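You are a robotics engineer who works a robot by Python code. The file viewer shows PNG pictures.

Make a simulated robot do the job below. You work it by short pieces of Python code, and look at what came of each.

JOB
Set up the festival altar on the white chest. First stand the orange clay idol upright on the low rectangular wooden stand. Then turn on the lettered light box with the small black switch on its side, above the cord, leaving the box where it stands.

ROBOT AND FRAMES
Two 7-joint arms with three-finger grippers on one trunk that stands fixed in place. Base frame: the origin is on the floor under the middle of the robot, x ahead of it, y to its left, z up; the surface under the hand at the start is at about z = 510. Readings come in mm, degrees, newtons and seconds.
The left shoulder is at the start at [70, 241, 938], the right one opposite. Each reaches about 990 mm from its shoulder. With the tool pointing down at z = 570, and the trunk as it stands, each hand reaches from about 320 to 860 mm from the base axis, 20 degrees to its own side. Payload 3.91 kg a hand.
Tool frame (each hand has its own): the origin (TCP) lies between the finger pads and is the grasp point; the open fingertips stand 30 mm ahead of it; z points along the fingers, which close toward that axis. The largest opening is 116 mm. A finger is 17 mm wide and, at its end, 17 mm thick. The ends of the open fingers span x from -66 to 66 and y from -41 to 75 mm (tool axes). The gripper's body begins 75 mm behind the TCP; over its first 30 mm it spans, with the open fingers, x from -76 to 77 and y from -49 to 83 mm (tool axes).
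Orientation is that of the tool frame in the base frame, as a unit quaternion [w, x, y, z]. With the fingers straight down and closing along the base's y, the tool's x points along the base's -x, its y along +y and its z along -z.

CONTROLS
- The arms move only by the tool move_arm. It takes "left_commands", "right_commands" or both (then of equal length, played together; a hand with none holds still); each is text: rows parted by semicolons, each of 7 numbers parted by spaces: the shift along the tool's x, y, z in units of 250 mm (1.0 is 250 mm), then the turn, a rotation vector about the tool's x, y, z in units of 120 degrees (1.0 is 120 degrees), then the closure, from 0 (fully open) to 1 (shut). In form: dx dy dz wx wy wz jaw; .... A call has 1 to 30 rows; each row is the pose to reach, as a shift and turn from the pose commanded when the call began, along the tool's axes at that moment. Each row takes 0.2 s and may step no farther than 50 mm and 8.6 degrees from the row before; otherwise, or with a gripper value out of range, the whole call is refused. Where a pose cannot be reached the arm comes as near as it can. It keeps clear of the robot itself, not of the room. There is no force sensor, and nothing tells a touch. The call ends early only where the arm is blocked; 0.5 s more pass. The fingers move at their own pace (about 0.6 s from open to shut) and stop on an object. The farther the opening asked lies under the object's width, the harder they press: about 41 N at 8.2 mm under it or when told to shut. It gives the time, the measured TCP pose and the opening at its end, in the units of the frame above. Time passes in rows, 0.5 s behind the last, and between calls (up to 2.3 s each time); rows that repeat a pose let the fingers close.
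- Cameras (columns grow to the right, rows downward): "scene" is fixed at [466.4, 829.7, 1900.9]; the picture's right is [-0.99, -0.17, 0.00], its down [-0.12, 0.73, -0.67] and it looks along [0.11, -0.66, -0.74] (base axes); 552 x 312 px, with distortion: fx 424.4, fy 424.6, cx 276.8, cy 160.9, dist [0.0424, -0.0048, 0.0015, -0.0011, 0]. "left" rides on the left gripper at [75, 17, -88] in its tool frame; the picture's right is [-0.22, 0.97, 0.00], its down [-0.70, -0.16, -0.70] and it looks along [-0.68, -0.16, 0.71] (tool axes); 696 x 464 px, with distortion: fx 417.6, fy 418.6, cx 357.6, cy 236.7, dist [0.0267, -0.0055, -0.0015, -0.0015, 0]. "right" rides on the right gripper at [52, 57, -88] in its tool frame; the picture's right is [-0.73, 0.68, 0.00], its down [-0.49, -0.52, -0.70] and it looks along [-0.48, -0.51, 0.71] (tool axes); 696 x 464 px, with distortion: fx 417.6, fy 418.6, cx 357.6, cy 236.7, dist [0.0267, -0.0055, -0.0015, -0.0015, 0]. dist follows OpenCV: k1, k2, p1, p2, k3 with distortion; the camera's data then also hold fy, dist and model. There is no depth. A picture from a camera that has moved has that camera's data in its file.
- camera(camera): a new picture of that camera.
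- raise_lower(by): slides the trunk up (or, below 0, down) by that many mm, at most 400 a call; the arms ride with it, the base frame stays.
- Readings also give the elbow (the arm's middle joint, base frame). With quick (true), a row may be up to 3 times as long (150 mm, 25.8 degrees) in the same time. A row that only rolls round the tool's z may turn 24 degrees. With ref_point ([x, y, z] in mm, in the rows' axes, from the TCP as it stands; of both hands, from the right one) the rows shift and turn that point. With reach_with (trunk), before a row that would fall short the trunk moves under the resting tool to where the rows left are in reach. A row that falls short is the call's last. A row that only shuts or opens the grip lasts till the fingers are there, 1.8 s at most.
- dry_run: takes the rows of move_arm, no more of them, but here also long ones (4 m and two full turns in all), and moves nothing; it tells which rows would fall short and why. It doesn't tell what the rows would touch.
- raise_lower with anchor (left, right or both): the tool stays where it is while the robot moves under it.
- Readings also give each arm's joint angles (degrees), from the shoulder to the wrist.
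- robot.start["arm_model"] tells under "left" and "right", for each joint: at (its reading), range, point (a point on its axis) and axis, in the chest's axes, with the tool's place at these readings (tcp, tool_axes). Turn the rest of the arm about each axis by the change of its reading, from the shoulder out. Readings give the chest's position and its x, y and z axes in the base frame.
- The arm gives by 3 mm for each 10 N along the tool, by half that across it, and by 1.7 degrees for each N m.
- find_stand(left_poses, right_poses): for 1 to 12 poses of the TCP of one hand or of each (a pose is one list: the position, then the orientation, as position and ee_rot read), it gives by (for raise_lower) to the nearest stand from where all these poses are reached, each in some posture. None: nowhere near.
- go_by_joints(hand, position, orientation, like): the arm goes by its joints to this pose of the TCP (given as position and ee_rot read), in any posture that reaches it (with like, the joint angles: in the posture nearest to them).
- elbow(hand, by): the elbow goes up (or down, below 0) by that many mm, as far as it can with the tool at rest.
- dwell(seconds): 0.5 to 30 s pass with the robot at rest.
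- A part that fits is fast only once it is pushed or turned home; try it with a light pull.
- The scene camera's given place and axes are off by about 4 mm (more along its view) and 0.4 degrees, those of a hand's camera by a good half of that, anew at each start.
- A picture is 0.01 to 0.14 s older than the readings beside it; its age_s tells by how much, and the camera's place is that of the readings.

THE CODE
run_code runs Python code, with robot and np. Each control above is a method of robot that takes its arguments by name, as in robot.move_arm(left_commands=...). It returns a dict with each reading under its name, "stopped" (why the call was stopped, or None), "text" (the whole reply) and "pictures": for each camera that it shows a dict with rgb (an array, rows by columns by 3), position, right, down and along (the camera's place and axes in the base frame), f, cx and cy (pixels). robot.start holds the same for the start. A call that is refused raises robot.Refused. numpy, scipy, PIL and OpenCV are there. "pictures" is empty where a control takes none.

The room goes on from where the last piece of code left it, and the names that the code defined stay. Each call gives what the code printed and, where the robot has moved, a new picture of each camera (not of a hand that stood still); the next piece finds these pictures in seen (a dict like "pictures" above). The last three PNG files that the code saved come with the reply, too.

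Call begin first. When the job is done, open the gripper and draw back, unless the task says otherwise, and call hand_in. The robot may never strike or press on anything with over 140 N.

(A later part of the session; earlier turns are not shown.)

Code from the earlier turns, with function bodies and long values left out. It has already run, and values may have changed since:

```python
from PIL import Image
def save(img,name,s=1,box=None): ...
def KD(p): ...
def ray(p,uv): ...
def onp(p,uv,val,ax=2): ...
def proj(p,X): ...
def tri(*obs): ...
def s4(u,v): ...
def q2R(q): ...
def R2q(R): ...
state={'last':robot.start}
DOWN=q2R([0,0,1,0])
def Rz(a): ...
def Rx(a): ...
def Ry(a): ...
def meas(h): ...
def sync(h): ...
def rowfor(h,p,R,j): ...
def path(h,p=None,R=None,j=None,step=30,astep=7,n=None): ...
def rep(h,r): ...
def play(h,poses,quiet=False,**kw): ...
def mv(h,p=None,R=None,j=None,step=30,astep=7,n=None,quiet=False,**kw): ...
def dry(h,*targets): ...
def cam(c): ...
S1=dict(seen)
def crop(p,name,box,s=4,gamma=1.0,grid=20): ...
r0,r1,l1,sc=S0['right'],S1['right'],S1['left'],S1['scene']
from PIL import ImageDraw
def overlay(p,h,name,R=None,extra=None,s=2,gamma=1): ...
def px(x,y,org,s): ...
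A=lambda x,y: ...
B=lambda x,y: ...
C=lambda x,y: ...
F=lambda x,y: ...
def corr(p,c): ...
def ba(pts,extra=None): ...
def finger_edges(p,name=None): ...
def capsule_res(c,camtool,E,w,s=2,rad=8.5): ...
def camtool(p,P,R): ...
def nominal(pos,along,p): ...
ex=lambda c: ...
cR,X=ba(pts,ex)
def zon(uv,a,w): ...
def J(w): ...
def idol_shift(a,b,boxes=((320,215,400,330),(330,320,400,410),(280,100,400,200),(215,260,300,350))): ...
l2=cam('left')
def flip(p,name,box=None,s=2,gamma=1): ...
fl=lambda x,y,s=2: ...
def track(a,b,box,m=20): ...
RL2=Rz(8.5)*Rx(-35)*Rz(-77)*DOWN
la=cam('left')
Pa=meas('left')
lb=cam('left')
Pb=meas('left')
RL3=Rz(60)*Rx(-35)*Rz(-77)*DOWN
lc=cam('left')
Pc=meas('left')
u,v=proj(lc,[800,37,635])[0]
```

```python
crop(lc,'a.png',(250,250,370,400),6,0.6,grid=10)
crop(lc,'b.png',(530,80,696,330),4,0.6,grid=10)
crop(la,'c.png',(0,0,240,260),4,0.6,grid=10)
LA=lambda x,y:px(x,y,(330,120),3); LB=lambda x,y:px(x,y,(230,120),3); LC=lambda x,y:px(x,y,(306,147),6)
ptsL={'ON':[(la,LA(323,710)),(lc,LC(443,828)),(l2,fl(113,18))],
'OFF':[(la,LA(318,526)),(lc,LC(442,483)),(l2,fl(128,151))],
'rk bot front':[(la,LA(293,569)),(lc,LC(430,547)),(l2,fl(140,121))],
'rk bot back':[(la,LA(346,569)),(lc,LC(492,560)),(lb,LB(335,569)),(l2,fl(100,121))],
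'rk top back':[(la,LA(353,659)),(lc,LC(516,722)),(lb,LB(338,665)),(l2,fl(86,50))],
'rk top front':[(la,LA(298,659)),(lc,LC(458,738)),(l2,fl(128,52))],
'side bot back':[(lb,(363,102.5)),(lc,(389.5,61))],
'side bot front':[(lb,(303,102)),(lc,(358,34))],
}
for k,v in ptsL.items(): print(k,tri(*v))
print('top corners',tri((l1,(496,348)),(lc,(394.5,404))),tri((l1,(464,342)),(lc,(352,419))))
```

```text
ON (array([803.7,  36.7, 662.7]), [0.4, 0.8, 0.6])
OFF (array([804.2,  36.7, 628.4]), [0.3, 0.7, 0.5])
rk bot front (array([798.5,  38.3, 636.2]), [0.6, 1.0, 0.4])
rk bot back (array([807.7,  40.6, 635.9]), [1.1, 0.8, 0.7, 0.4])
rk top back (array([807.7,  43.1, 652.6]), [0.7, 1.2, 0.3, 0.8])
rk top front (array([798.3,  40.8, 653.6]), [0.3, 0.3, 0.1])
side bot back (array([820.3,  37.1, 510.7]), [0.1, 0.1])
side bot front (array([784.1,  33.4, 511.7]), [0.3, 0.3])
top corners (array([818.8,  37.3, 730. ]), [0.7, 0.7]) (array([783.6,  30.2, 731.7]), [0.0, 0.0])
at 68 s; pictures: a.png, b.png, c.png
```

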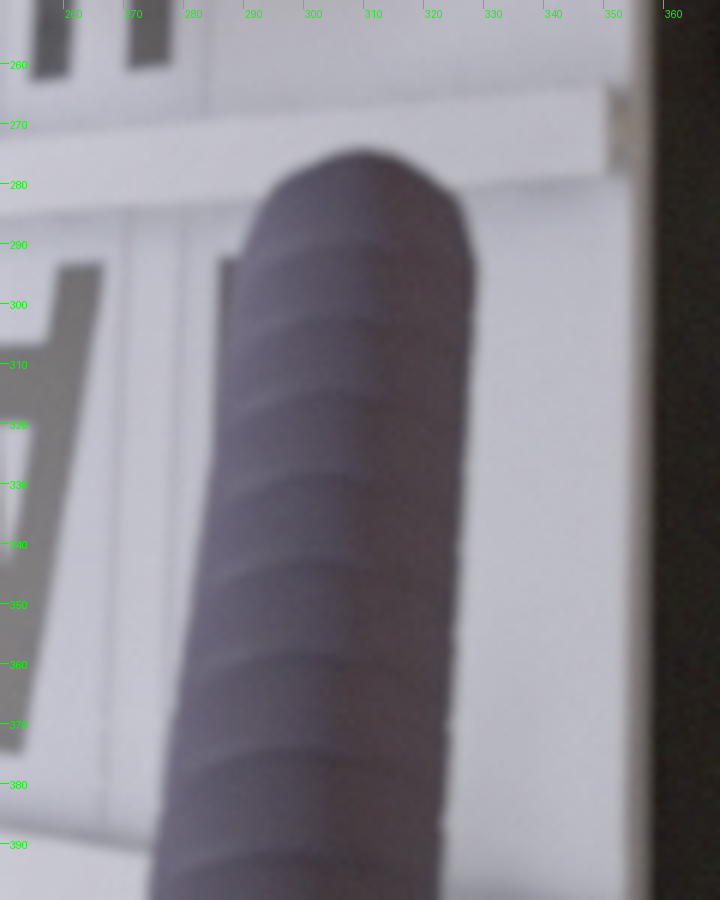

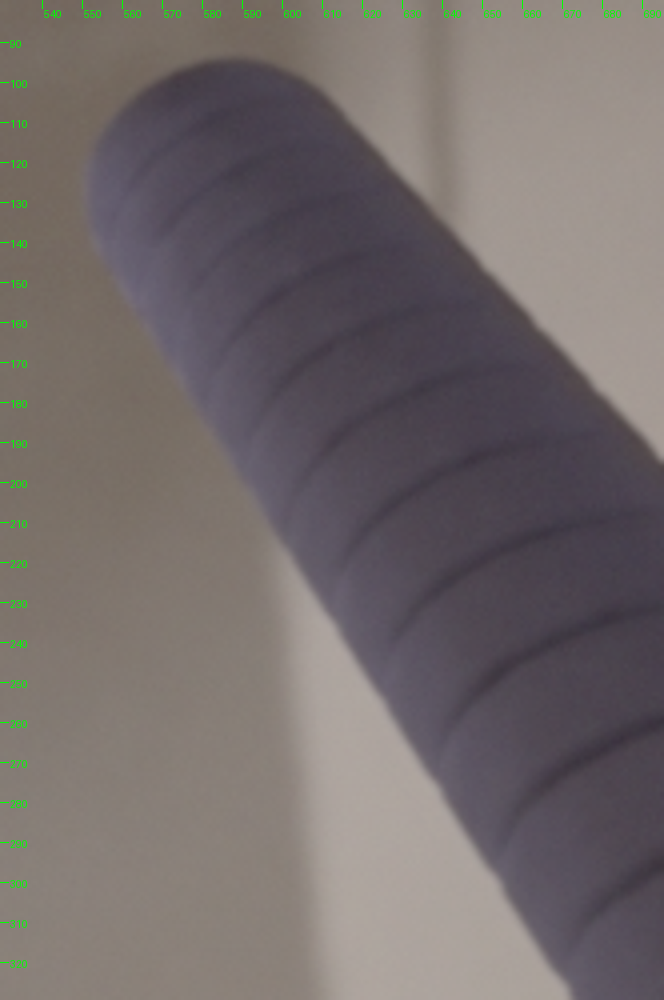

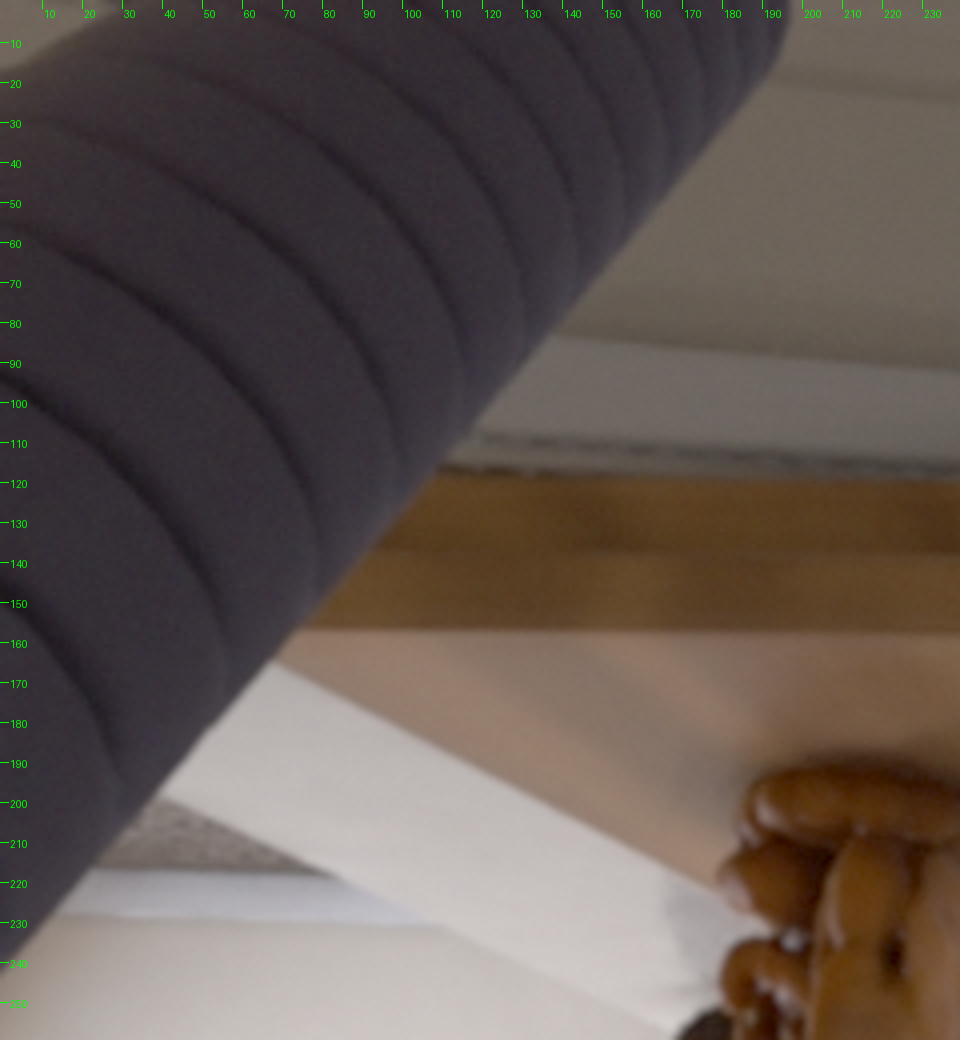

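```python
EL=[px(x,y,(250,250),6) for x,y in [(362,148),(300,170),(268,195),(243,255),(212,450),(180,660),(148,890),(420,168),(458,198),(477,265),(466,450),(454,660),(441,890)]]
EL+=[px(x,y,(530,80),4) for x,y in [(235,58),(170,72),(115,115),(87,185),(95,245),(200,420),(400,722),(560,975),(300,76),(340,108),(480,258),(655,455)]]
EL+=[px(x,y,(0,0),4) for x,y in [(790,20),(770,72),(625,243),(440,465),(270,660),(90,868),(5,968),(60,40)]]
EL=[((u+.5)*2,(v+.5)*2) for u,v in EL]
cts=[camtool(p,*P) for p,P in ((la,Pa),(lb,Pb),(lc,Pc))]
for q in cts: print(q['position'],[np.round(q[k],4).tolist() for k in('right','down','along')])
ctL=nominal([75,17,-88],np.mean([q['along'] for q in cts],0),la); print([np.round(ctL[k],4).tolist() for k in('right','down','along')])
exL=lambda c: capsule_res(c,ctL,EL,116.2)/0.3
cL,XL=ba(ptsL,exL); print(exL(cL)*.3)
for k in XL: print(k,XL[k])
ang=8.5; ex_=np.array([np.cos(np.radians(ang)),np.sin(np.radians(ang)),0]); n_=np.array([-ex_[1],ex_[0],0]); ez=np.array([0,0,1.])
far=np.array([844,-263.3,0.])
RB=Rz(45)*DOWN
fR=np.array([66.5*np.cos(np.radians(210)),66.5*np.sin(np.radians(210)),0])
def backstop(gap,z): return far-n_*(8.5+gap)+ez*z-RB.apply(fR)
print(backstop(20,790),backstop(20,675))
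dry('right',(backstop(25,790),RB),(backstop(25,675),RB),(backstop(0,675),RB))
mv('right',backstop(25,790)-ex_*60,RB)
rb0=cam('right')
```

```text
[ 75.3  18.6 -87.1] [[-0.2227, 0.9749, 0.0024], [-0.6973, -0.1576, -0.6994], [-0.6813, -0.1575, 0.7149]]
[ 75.4  17.8 -86.2] [[-0.2254, 0.9742, 0.0003], [-0.6943, -0.1604, -0.7016], [-0.6834, -0.1584, 0.7126]]
[ 77.1  17.2 -87.6] [[-0.2249, 0.9743, -0.0027], [-0.6964, -0.1627, -0.6991], [-0.6815, -0.1553, 0.7151]]
[[-0.2244, 0.9745, 0.0], [-0.696, -0.1603, -0.6999], [-0.6821, -0.1571, 0.7142]]
corr [0.12, -0.41, 1.43, 0.09, 0.22, -0.19] rms 0.6273779868472181
[ 0.2 -0.2 -0.1 -0.3 -0.2 -0.1 -0.2 -0.2  0.  -0.4 -0.4 -0.3 -0.2  0.
  0.2  0.1 -0.1 -0.   0.1 -0.4 -0.3 -0.2 -0.1  0.  -0.2 -0.   0.  -0.1
  0.  -0.  -0.  -0.  -0.1]
ON [804.6  37.2 661.3]
OFF [805.   37.1 627.2]
rk bot front [799.5  38.6 634.9]
rk bot back [808.8  40.9 634.6]
rk top back [808.8  43.3 651.5]
rk top front [799.1  41.3 652.1]
side bot back [821.   37.6 510.2]
side bot front [785.   33.6 511.2]
[ 784.  -308.7  790. ] [ 784.  -308.7  675. ]
every row is in reach
right pos [ 724.7 -321.9  791.7] err [-0.7  0.6  1.7] rerr [ 0.1 -0.1  0. ] w 116.0 J [133.6, 10.0, 1.8, 70.2, 11.7, -74.2, -26.2] elb [355.8, -307.0, 1166.3] stopped None
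at 70 s; pictures: scene, right
```

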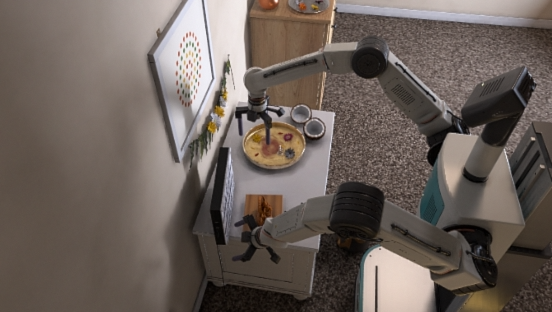

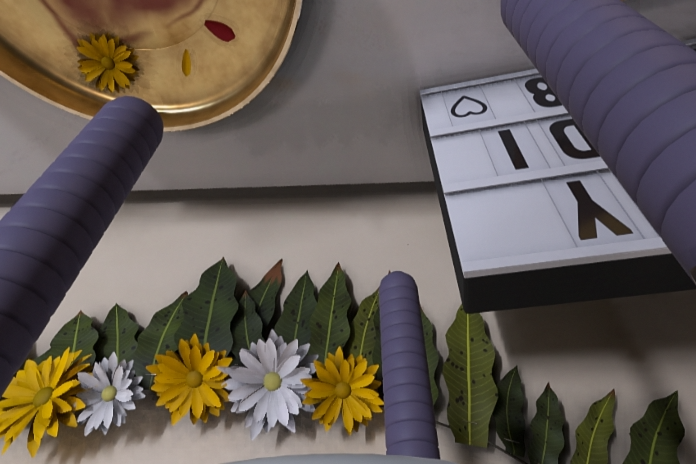

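```python
mv('right',backstop(60,740)-ex_*60,RB)
rb1=cam('right')
crop(rb0,'a.png',(300,60,560,440),3,0.7)
crop(rb1,'b.png',(380,60,660,464),3,0.7)
```

```text
right pos [ 730.  -356.8  741.4] err [-0.5  0.3  1.4] rerr [-0.  -0.3 -0.1] w 116.0 J [128.6, 12.7, 0.8, 68.5, 9.4, -69.7, -30.3] elb [373.8, -321.0, 1138.3] stopped None
at 72 s; pictures: scene, right, a.png, b.png
```

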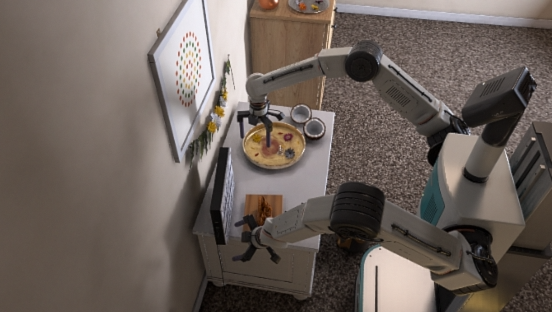

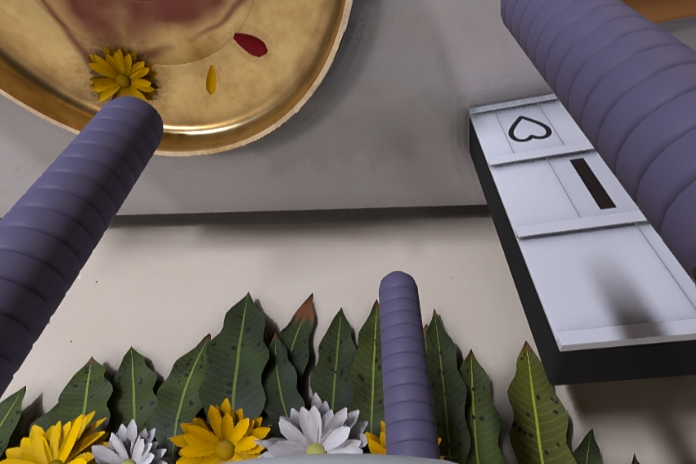

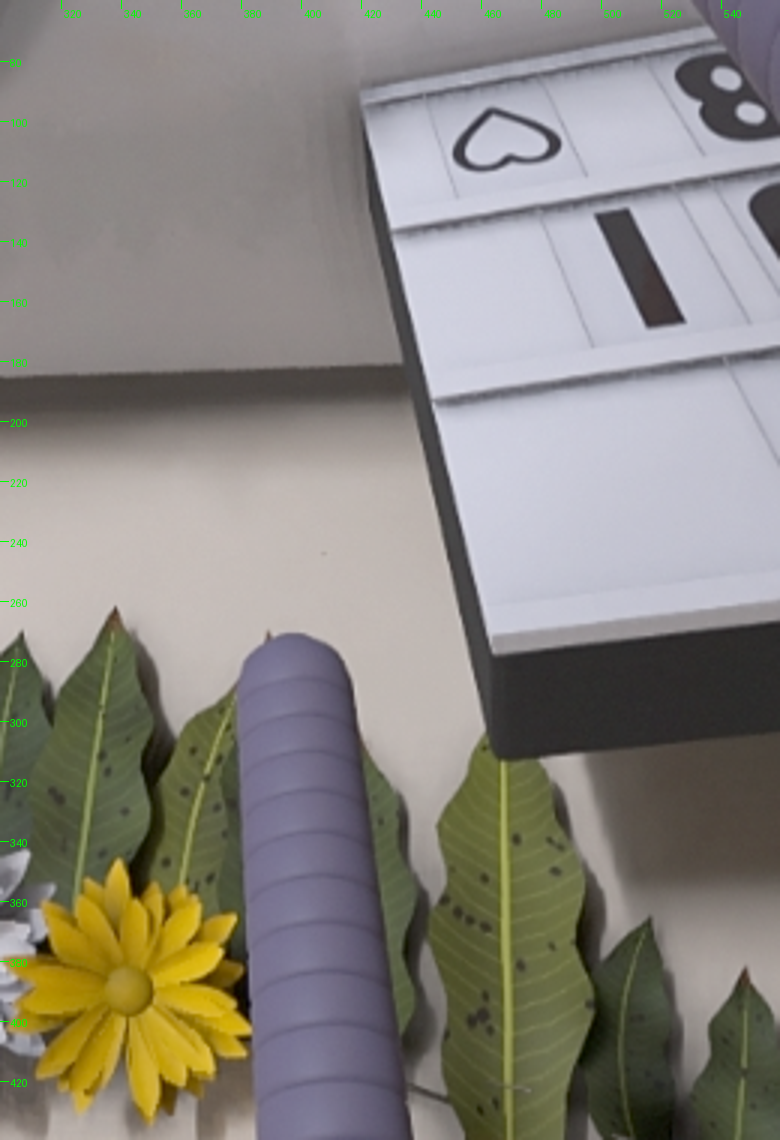

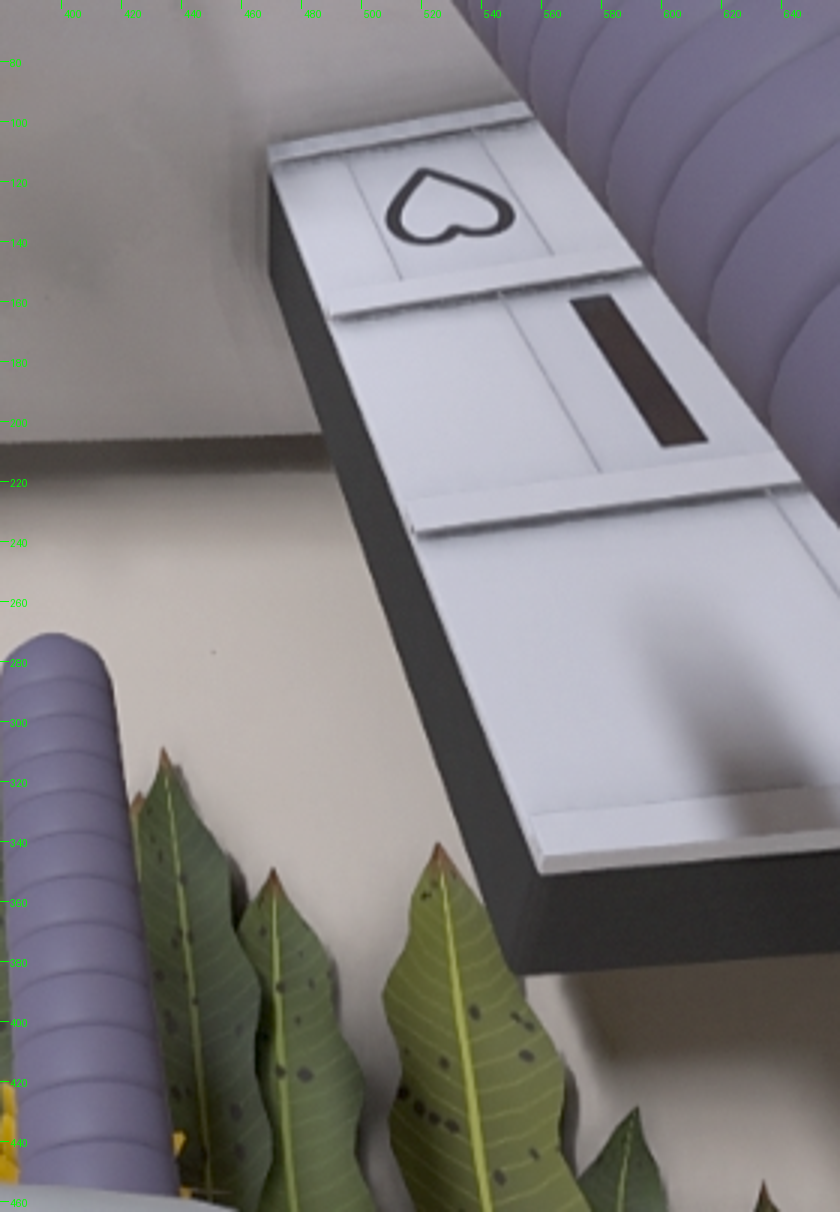

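```python
a0=corr(rb0,cR);a1=corr(rb1,cR)
G0=lambda x,y:px(x,y,(300,60),3);G1=lambda x,y:px(x,y,(380,60),3)
print('top front',tri((a0,G0(493,654)),(a1,G1(540,873))))
print('top back',tri((a0,G0(496,759)),(a1,G1(513,975))))
print('bot front',tri((a0,G0(361,90)),(a1,G1(268,147))))
print('bot back',tri((a0,G0(370,208)),(a1,G1(270,278))))
print('leaf',tri((a0,G0(116,607)),(a1,(341,307))))
print('flower',tri((a0,(272,381)),(a1,(315,451))), tri((a0,(194,378)),(a1,(226,448))))
print('wall',tri((a0,G0(324,553)),(a1,G1(213,652))))
```

```text
top front (array([ 825.2, -265.4,  730.6]), [0.3, 0.3])
top back (array([ 858.4, -260.2,  730.6]), [0.4, 0.4])
bot front (array([ 817.9, -265.9,  513.4]), [0.3, 0.3])
bot back (array([ 851.8, -262.2,  524.8]), [0.7, 0.7])
leaf (array([ 896.8, -357.6,  650.5]), [15.2, 15.2])
flower (array([ 921.1, -388.2,  739.5]), [0.0, 0.0]) (array([ 914.9, -441.4,  738.7]), [0.2, 0.2])
wall (array([ 943.7, -277.8,  586. ]), [0.2, 0.2])
at 72 s; pictures: none, as the robot has not moved
```

```python
far=np.array([842.5,-262.8,0.])
mv('right',backstop(30,675)-ex_*60,RB,step=20)
mv('right',backstop(25,675),RB,step=15)
mv('right',backstop(8,675),RB,step=6)
rb2=cam('right')
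crop(rb2,'a.png',(330,150,530,464),3,0.7,grid=10)
```

```text
right pos [ 725.7 -325.5  676.7] err [1.1 1.5 1.7] rerr [-0.1 -0.3  0. ] w 116.0 J [124.1, 10.4, 1.6, 71.4, 7.5, -61.1, -30.8] elb [388.7, -306.6, 1113.2] stopped None
right pos [ 783.3 -311.3  676.3] err [0.1 1.8 1.3] rerr [ 0.  -0.4  0. ] w 116.0 J [114.1, 8.5, 4.4, 51.9, 11.8, -72.8, -26.8] elb [419.3, -292.3, 1057.6] stopped None
right pos [ 780.2 -294.2  676.3] err [-0.5  2.1  1.3] rerr [ 0.  -0.4  0. ] w 116.0 J [114.8, 7.3, 4.5, 53.7, 11.6, -71.6, -25.9] elb [417.1, -285.9, 1059.0] stopped None
at 76 s; pictures: scene, right, a.png
```

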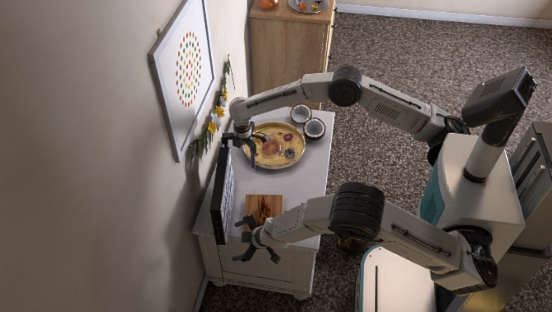

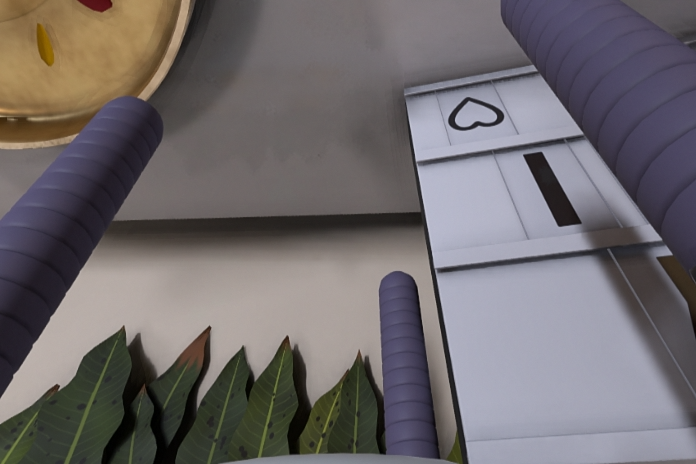

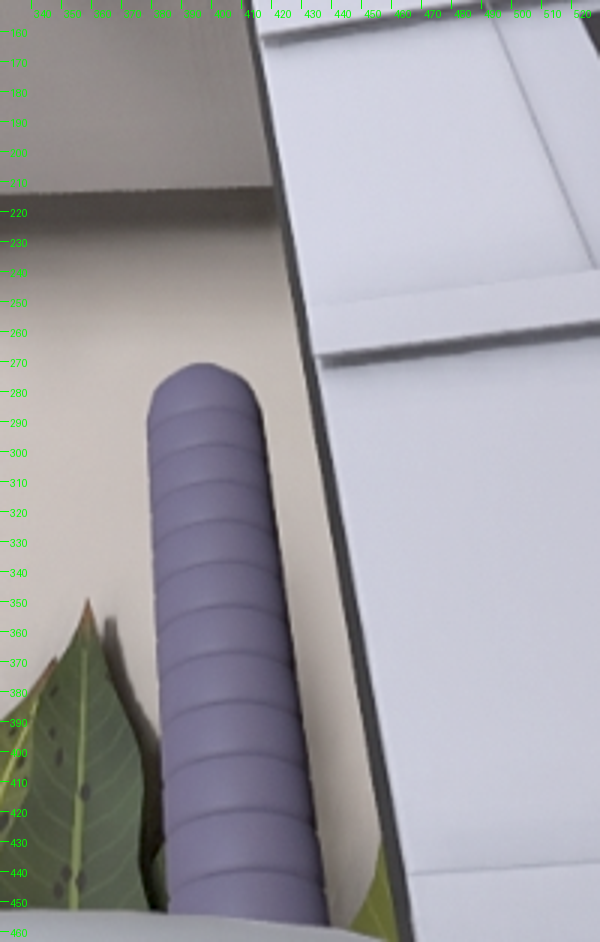

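```python
mv('right',backstop(1.0,675),RB,step=2.5)
rb3=cam('right')
crop(rb3,'a.png',(330,150,530,464),3,0.7,grid=10)
tipL=np.array([66.5*np.cos(np.radians(210)),66.5*np.sin(np.radians(210)),21.5])
sw=np.array([804.0,42.0,649.5])
RP=Rz(8.5)*Rx(-40)*Rz(-77)*DOWN
def press(gap,off=np.zeros(3)): return sw+off+n_*(8.5+gap)-RP.apply(tipL)
print(press(20),RP.apply(tipL),[RP.apply([66.5*np.cos(np.radians(a)),66.5*np.sin(np.radians(a)),21.5]) for a in (90,330)])
dry('left',([700,170,650],RL3),(press(60),RP),(press(20),RP),(press(-8),RP))
```

```text
right pos [ 779.6 -287.8  676.5] err [-0.1  1.6  1.5] rerr [ 0.  -0.4  0. ] w 116.0 J [115.2, 6.7, 4.6, 54.4, 11.6, -71.2, -25.4] elb [417.9, -282.9, 1066.5] stopped None
[809.8 134.9 625.1] [-10.  -64.7  24.4] [array([ 64.4,   7.2, -26.1]), array([-48.3,  16.5, -47.7])]
every row is in reach
at 77 s; pictures: scene, right, a.png
```

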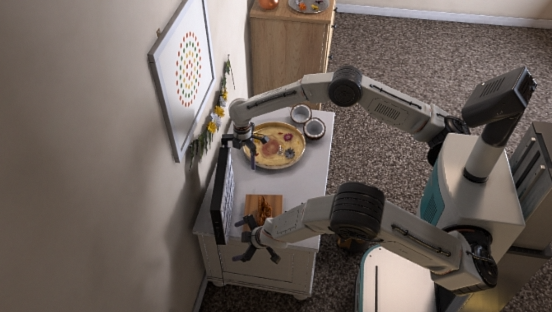

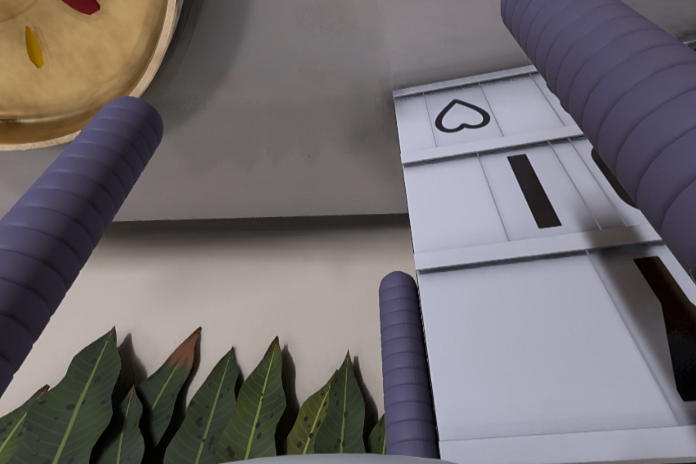

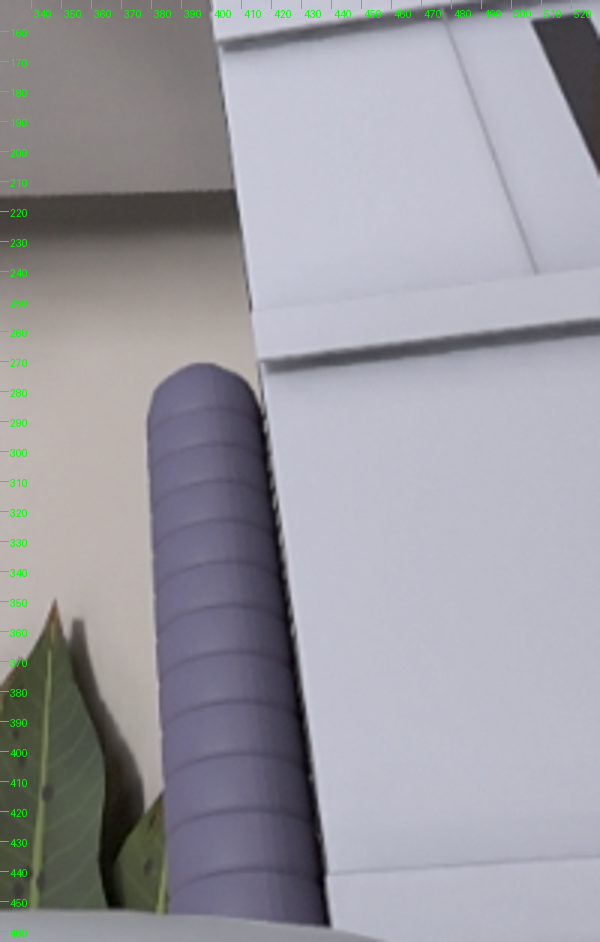

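```python
mv('left',[700,170,650],RL3)
mv('left',press(60),RP,step=20)
mv('left',press(15),RP,step=10)
ld=cam('left')
def aim(p,name):
    q=corr(p,cL); box=(250,170,380,350); s=6
    im=crop(p,name,box,s,0.55,grid=10); d=ImageDraw.Draw(im)
    for k in XL:
        u,v=proj(q,XL[k])[0]; x,y=(u-box[0]+.5)*s,(v-box[1]+.5)*s; d.ellipse([x-3,y-3,x+3,y+3],outline=(255,0,0))
    im.save(name)
    P,R=meas('left'); t=P+R.apply(tipL); print('tip centre',t,'rel (x,n,z)',np.array([(t-sw)@ex_,(t-sw)@n_-8.5,(t-sw)[2]]))
aim(ld,'a.png')
```

```text
left pos [699.2 170.2 652. ] err [-0.8  0.2  2. ] rerr [-0.3  0.   0. ] w 116.2 J [130.1, 17.0, 14.0, 103.4, 1.1, 0.8, -27.8] elb [362.3, 340.3, 1144.7] stopped None
left pos [802.4 175.1 626.8] err [-1.5  0.6  1.7] rerr [-0.2 -0.2 -0.2] w 116.2 J [94.5, 25.1, 49.8, 46.7, 4.6, -67.9, -58.6] elb [415.4, 374.4, 943.0] stopped None
left pos [810.  130.4 626.2] err [-0.5  0.4  1.1] rerr [-0.  -0.2  0.2] w 116.2 J [94.1, 20.7, 49.6, 45.3, 4.6, -65.7, -56.8] elb [428.8, 353.1, 940.4] stopped None
tip centre [800.1  65.7 650.6] rel (x,n,z) [-0.3 15.5  1.1]
at 81 s; pictures: scene, left, a.png
```

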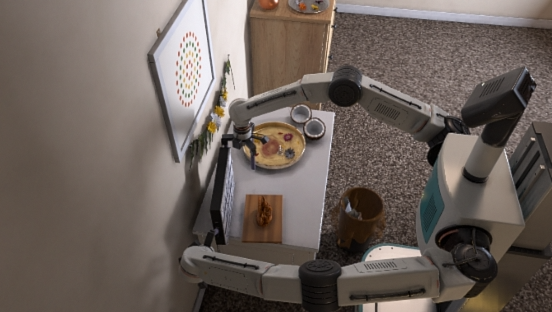

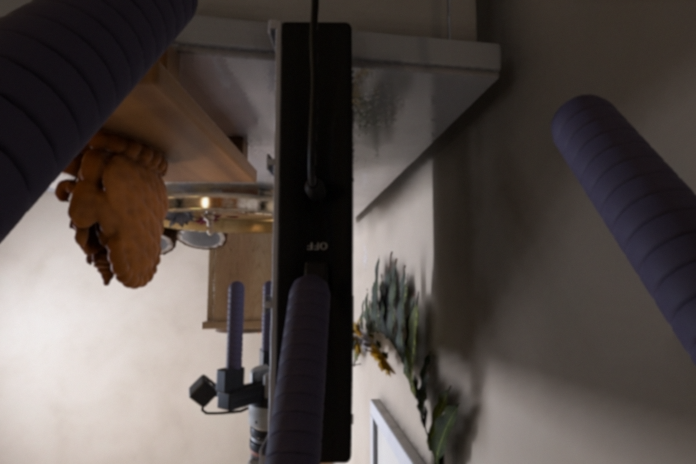

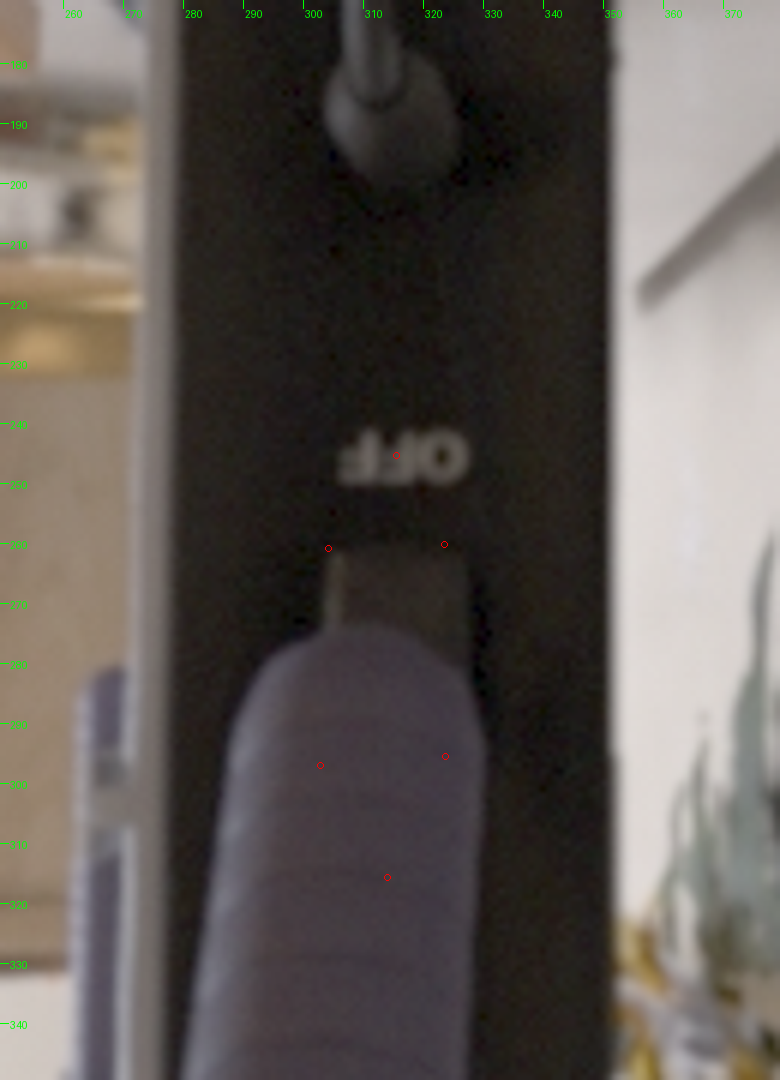

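```python
off=ex_*1.0+ez*(-0.3)
def bright(p):
    g=p['rgb'].astype(float)
    return round(g[300:400,450:560].mean(),1),round(g[60:180,230:360].mean(),1)
rref=cam('right'); print(bright(rref))
def step(g):
    mv('left',press(g,off),RP,step=2,quiet=True)
    P,R=meas('left'); t=P+R.apply(tipL)
    q=cam('right'); b=bright(q)
    print(g,'tip',np.array([(t-sw)@ex_,(t-sw)@n_-8.5,(t-sw)[2]]),'bright',b,'box',track(rref,q,(430,90,500,140)),track(rref,q,(495,150,580,235)),'bg',track(rref,q,(200,320,370,430)))
    return b[0]/b[1]
b0=bright(rref); b0=b0[0]/b0[1]
for g in (5,2,0.5,-1,-2.5,-4):
    if step(g)>b0*1.12: break
le=cam('left'); aim(le,'a.png')
```

```text
(np.float64(172.8), np.float64(102.8))
5 tip [0.7 5.8 0. ] bright (np.float64(183.5), np.float64(109.4)) box (0.08, 0.05, 1.0) (0.08, -0.05, 1.0) bg (0.02, 0.03, 1.0)
2 tip [-0.2  3.   0.4] bright (np.float64(192.6), np.float64(115.1)) box (0.09, 0.03, 1.0) (0.09, -0.08, 1.0) bg (0.04, 0.03, 1.0)
0.5 tip [ 0.9  1.4 -0.2] bright (np.float64(168.8), np.float64(100.2)) box (0.23, 0.08, 0.99) (0.29, -0.25, 1.0) bg (0.15, 0.25, 1.0)
-1 tip [ 0.9 -0.3  0.5] bright (np.float64(175.7), np.float64(104.6)) box (0.03, -0.02, 1.0) (0.06, -0.07, 1.0) bg (-0.0, -0.03, 1.0)
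-2.5 tip [ 0.6 -0.7  0.3] bright (np.float64(185.9), np.float64(110.9)) box (-0.18, -0.06, 1.0) (-0.08, 0.03, 1.0) bg (0.64, -0.31, 1.0)
-4 tip [ 0.2 -2.2  2.8] bright (np.float64(173.2), np.float64(103.0)) box (-0.36, -0.11, 0.99) (-0.18, 0.08, 1.0) bg (0.93, 0.04, 1.0)
tip centre [803.2  48.2 652.3] rel (x,n,z) [ 0.2 -2.2  2.8]
at 87 s; pictures: scene, left, a.png
```

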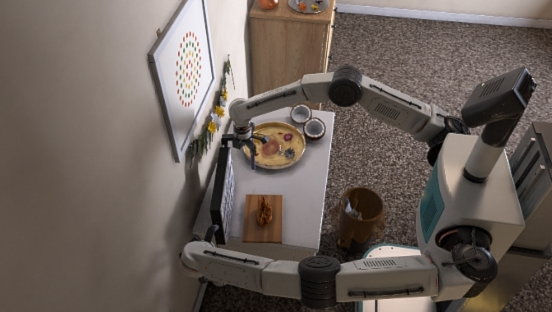

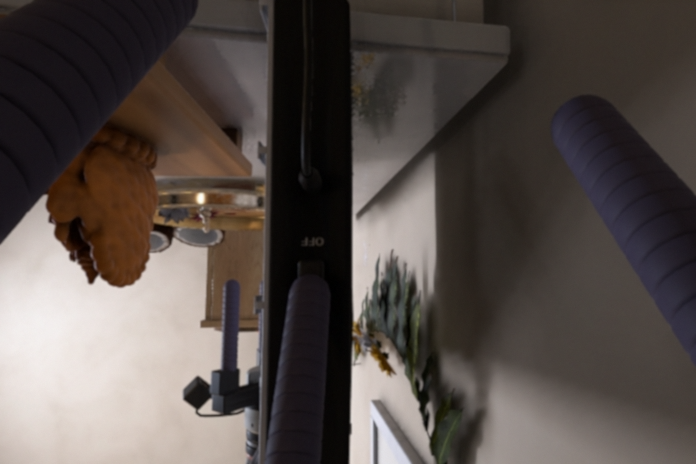

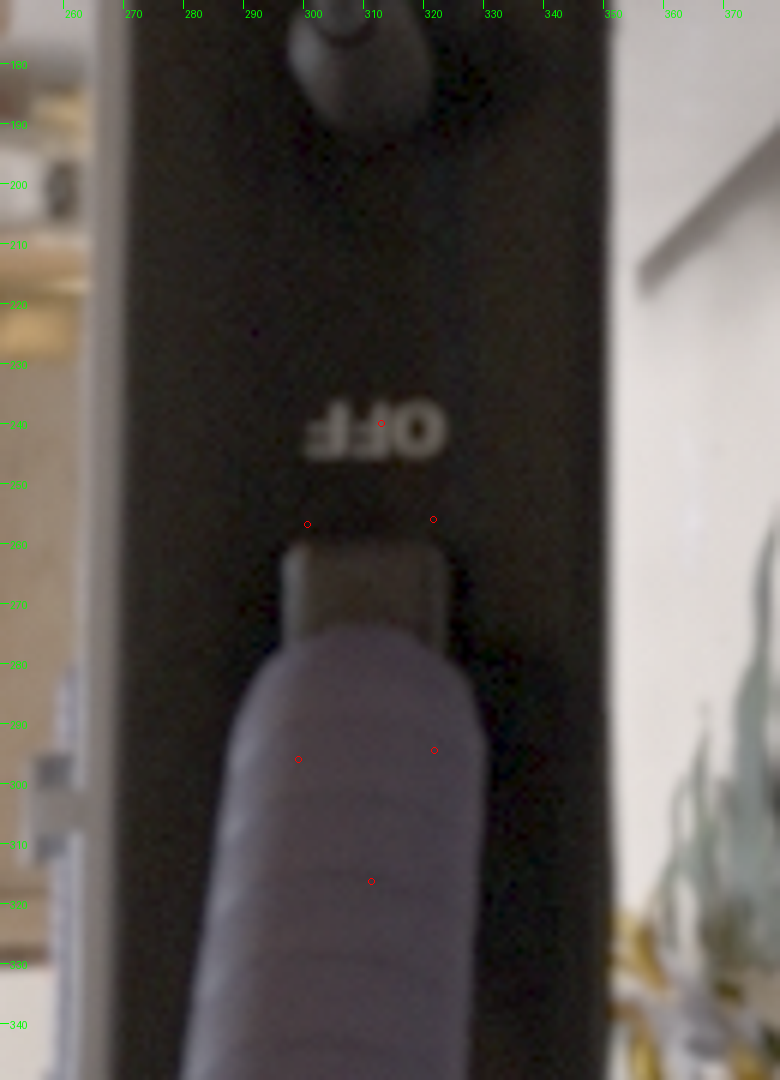

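```python
for g in (-5.2,-6.4,-7.6,-8.8):
    if step(g)>b0*1.08: break
le=cam('left'); aim(le,'a.png')
Image.fromarray(cam('right')['rgb']).save('b.png')
```

```text
-5.2 tip [-0.3 -2.8  1.8] bright (np.float64(232.3), np.float64(106.6)) box (-0.35, -0.14, 0.93) (-0.19, 0.13, 0.98) bg (1.16, 0.31, 1.0)
tip centre [802.8  47.6 651.3] rel (x,n,z) [-0.3 -2.8  1.8]
at 87 s; pictures: scene, a.png, b.png
```

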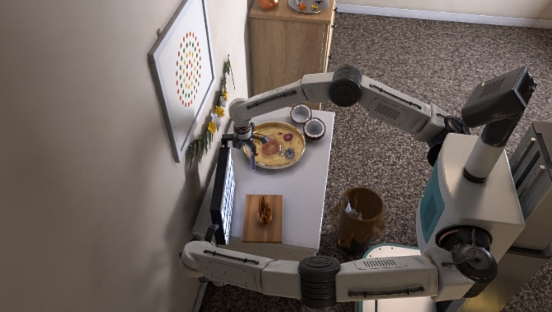

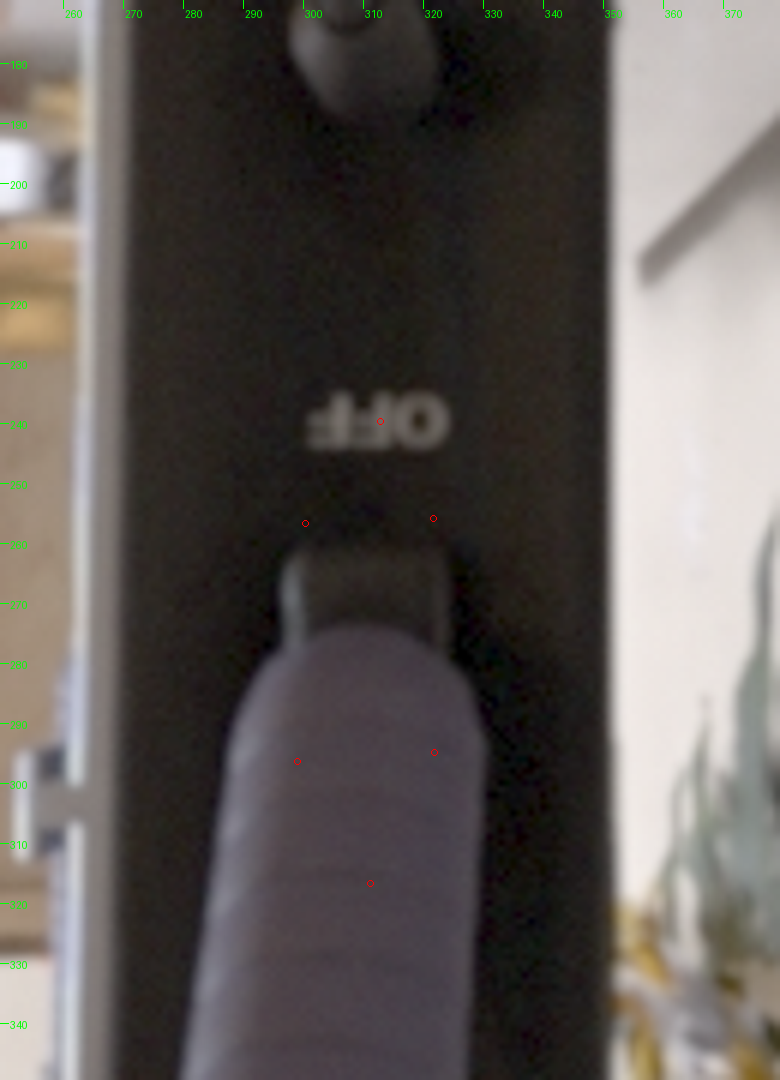

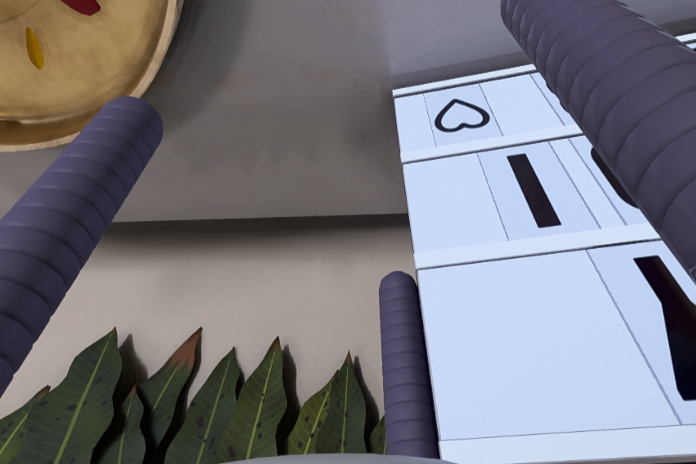

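```python
mv('left',press(8,off),RP,step=3)
mv('left',press(60,off),RP,step=15)
q=cam('right'); print(bright(q),track(rref,q,(430,90,500,140)),track(rref,q,(200,320,370,430)))
mv('right',backstop(30,675),RB,step=6)
mv('right',backstop(35,700)-ex_*70,RB,step=15)
mv('right',[600,-260,800],RB,step=25)
mv('left',[700,180,660],RL3,step=20)
mv('left',[685,100,655],RL3,step=20)
lf=cam('left')
u,v=proj(lf,[800,37,635])[0]
crop(lf,'a.png',(int(u)-70,int(v)-90,int(u)+70,int(v)+70),6,0.55,grid=10)
```

```text
left pos [811.7 124.9 625. ] err [-0.8  1.7  0.2] rerr [ 0.  -0.4  0.2] w 116.0 J [93.8, 19.9, 49.5, 44.4, 4.9, -65.7, -56.7] elb [427.8, 343.5, 941.3] stopped None
left pos [803.1 175.5 625.7] err [-1.7  0.9  0.9] rerr [ 0.  -0.4  0.2] w 116.0 J [94.4, 24.8, 49.3, 46.2, 5.3, -68.0, -58.9] elb [415.6, 373.4, 944.0] stopped None
(np.float64(226.2), np.float64(102.4)) (-0.32, -0.15, 0.93) (0.96, 0.54, 1.0)
right pos [ 783.7 -316.7  675.6] err [-0.3  1.4  0.6] rerr [-0.  -0.3 -0.1] w 116.0 J [114.0, 9.0, 4.4, 51.8, 11.6, -72.8, -27.1] elb [417.3, -295.6, 1059.5] stopped None
right pos [ 714.6 -332.7  700.5] err [-0.9  0.7  0.5] rerr [ 0.  -0.4  0. ] w 116.0 J [128.0, 11.3, 1.2, 74.5, 6.9, -61.7, -30.7] elb [374.5, -310.5, 1135.5] stopped None
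right pos [ 599.2 -257.7  800.4] err [-0.8  2.3  0.4] rerr [ 0.  -0.4  0. ] w 116.0 J [152.3, 4.9, 1.5, 101.6, 9.1, -58.8, -26.0] elb [272.3, -274.4, 1251.2] stopped None
left pos [698.2 180.7 660.1] err [-1.8  0.7  0.1] rerr [ 0.1 -0.   0.1] w 116.0 J [131.8, 17.7, 13.1, 103.9, -1.2, -0.4, -25.5] elb [355.9, 347.3, 1149.3] stopped None
left pos [683.7 100.3 655.9] err [-1.3  0.3  0.9] rerr [ 0.1 -0.2  0. ] w 116.0 J [131.5, 7.0, 15.8, 105.4, 2.8, 4.6, -21.2] elb [366.3, 276.4, 1159.8] stopped None
at 99 s; pictures: scene, right, left, a.png
```

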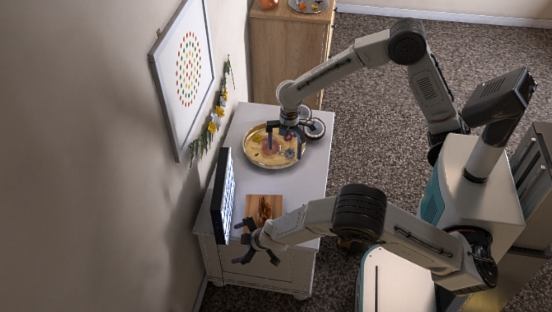

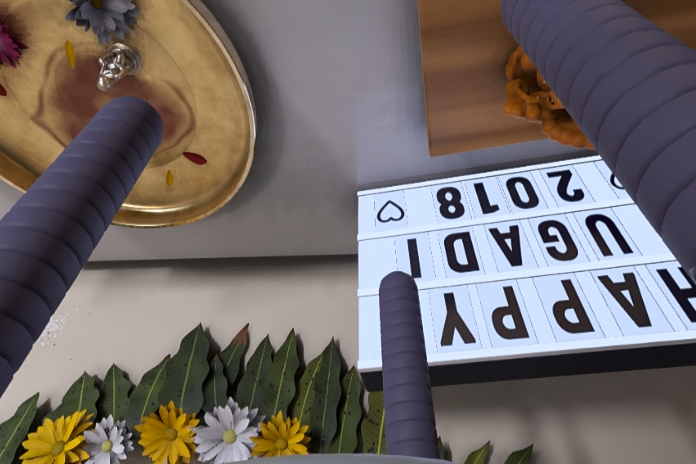

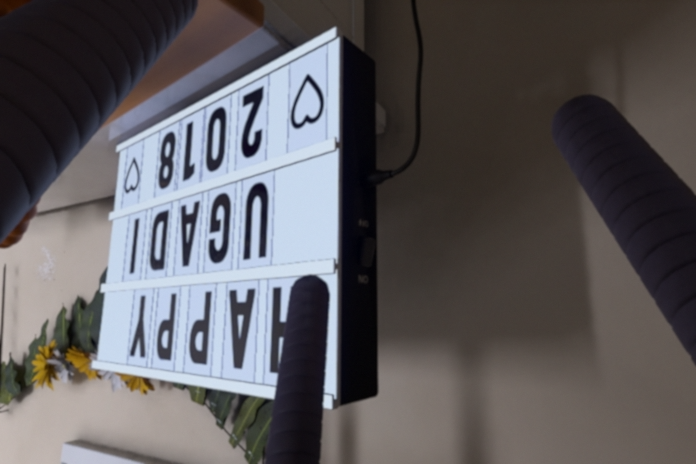

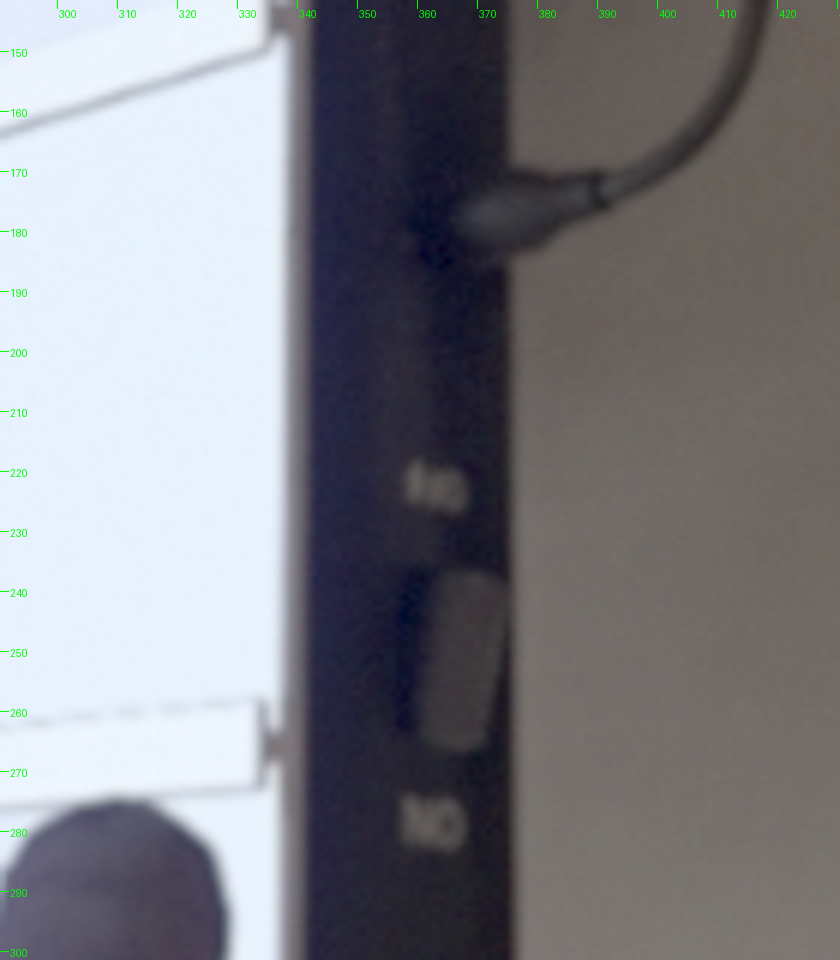

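```python
mv('left',[620,220,760],RL3,step=25)
mv('left',[540,260,850],Rz(-45)*DOWN,step=25)
mv('right',[480,-300,830],Rz(50)*DOWN,j=0,step=25)
state['last']=robot.dwell(seconds=3)
sf=cam('scene')
crop(S1['scene'],'a.png',(185,95,345,265),5,grid=0)
crop(sf,'b.png',(185,95,345,265),5,grid=0)
for k,b in dict(box=(206,140,222,215),silver=(276,142,283,156),flower=(284,146,296,160),coco=(303,122,326,140),plate=(243,150,300,170)).items(): print(k,track(S1['scene'],sf,b,m=6))
```

```text
left pos [619.2 219.5 758.9] err [-0.8 -0.5 -1.1] rerr [ 0.  -0.1  0. ] w 116.0 J [153.8, 22.4, 5.2, 120.4, -1.1, -5.8, -24.1] elb [251.1, 379.4, 1233.5] stopped None
left pos [538.5 260.7 850. ] err [-1.5  0.7  0. ] rerr [ 0.2 -0.2 -0. ] w 116.0 J [164.1, 10.6, 4.2, 111.0, 3.0, -63.3, -18.5] elb [200.1, 305.2, 1278.4] stopped None
right pos [ 479.4 -297.7  830.2] err [-0.6  2.3  0.2] rerr [ 0.  -0.1  0.1] w 116.0 J [170.0, 3.9, -6.8, 122.1, 11.3, -55.2, -40.4] elb [165.0, -271.3, 1295.1] stopped None
box (0.05, 0.32, 0.96)
silver (-0.0, -0.01, 0.97)
flower (0.06, -0.01, 0.99)
coco (0.13, 0.2, 0.53)
plate (0.05, -0.01, 0.97)
at 108 s; pictures: scene, right, left, a.png, b.png
```

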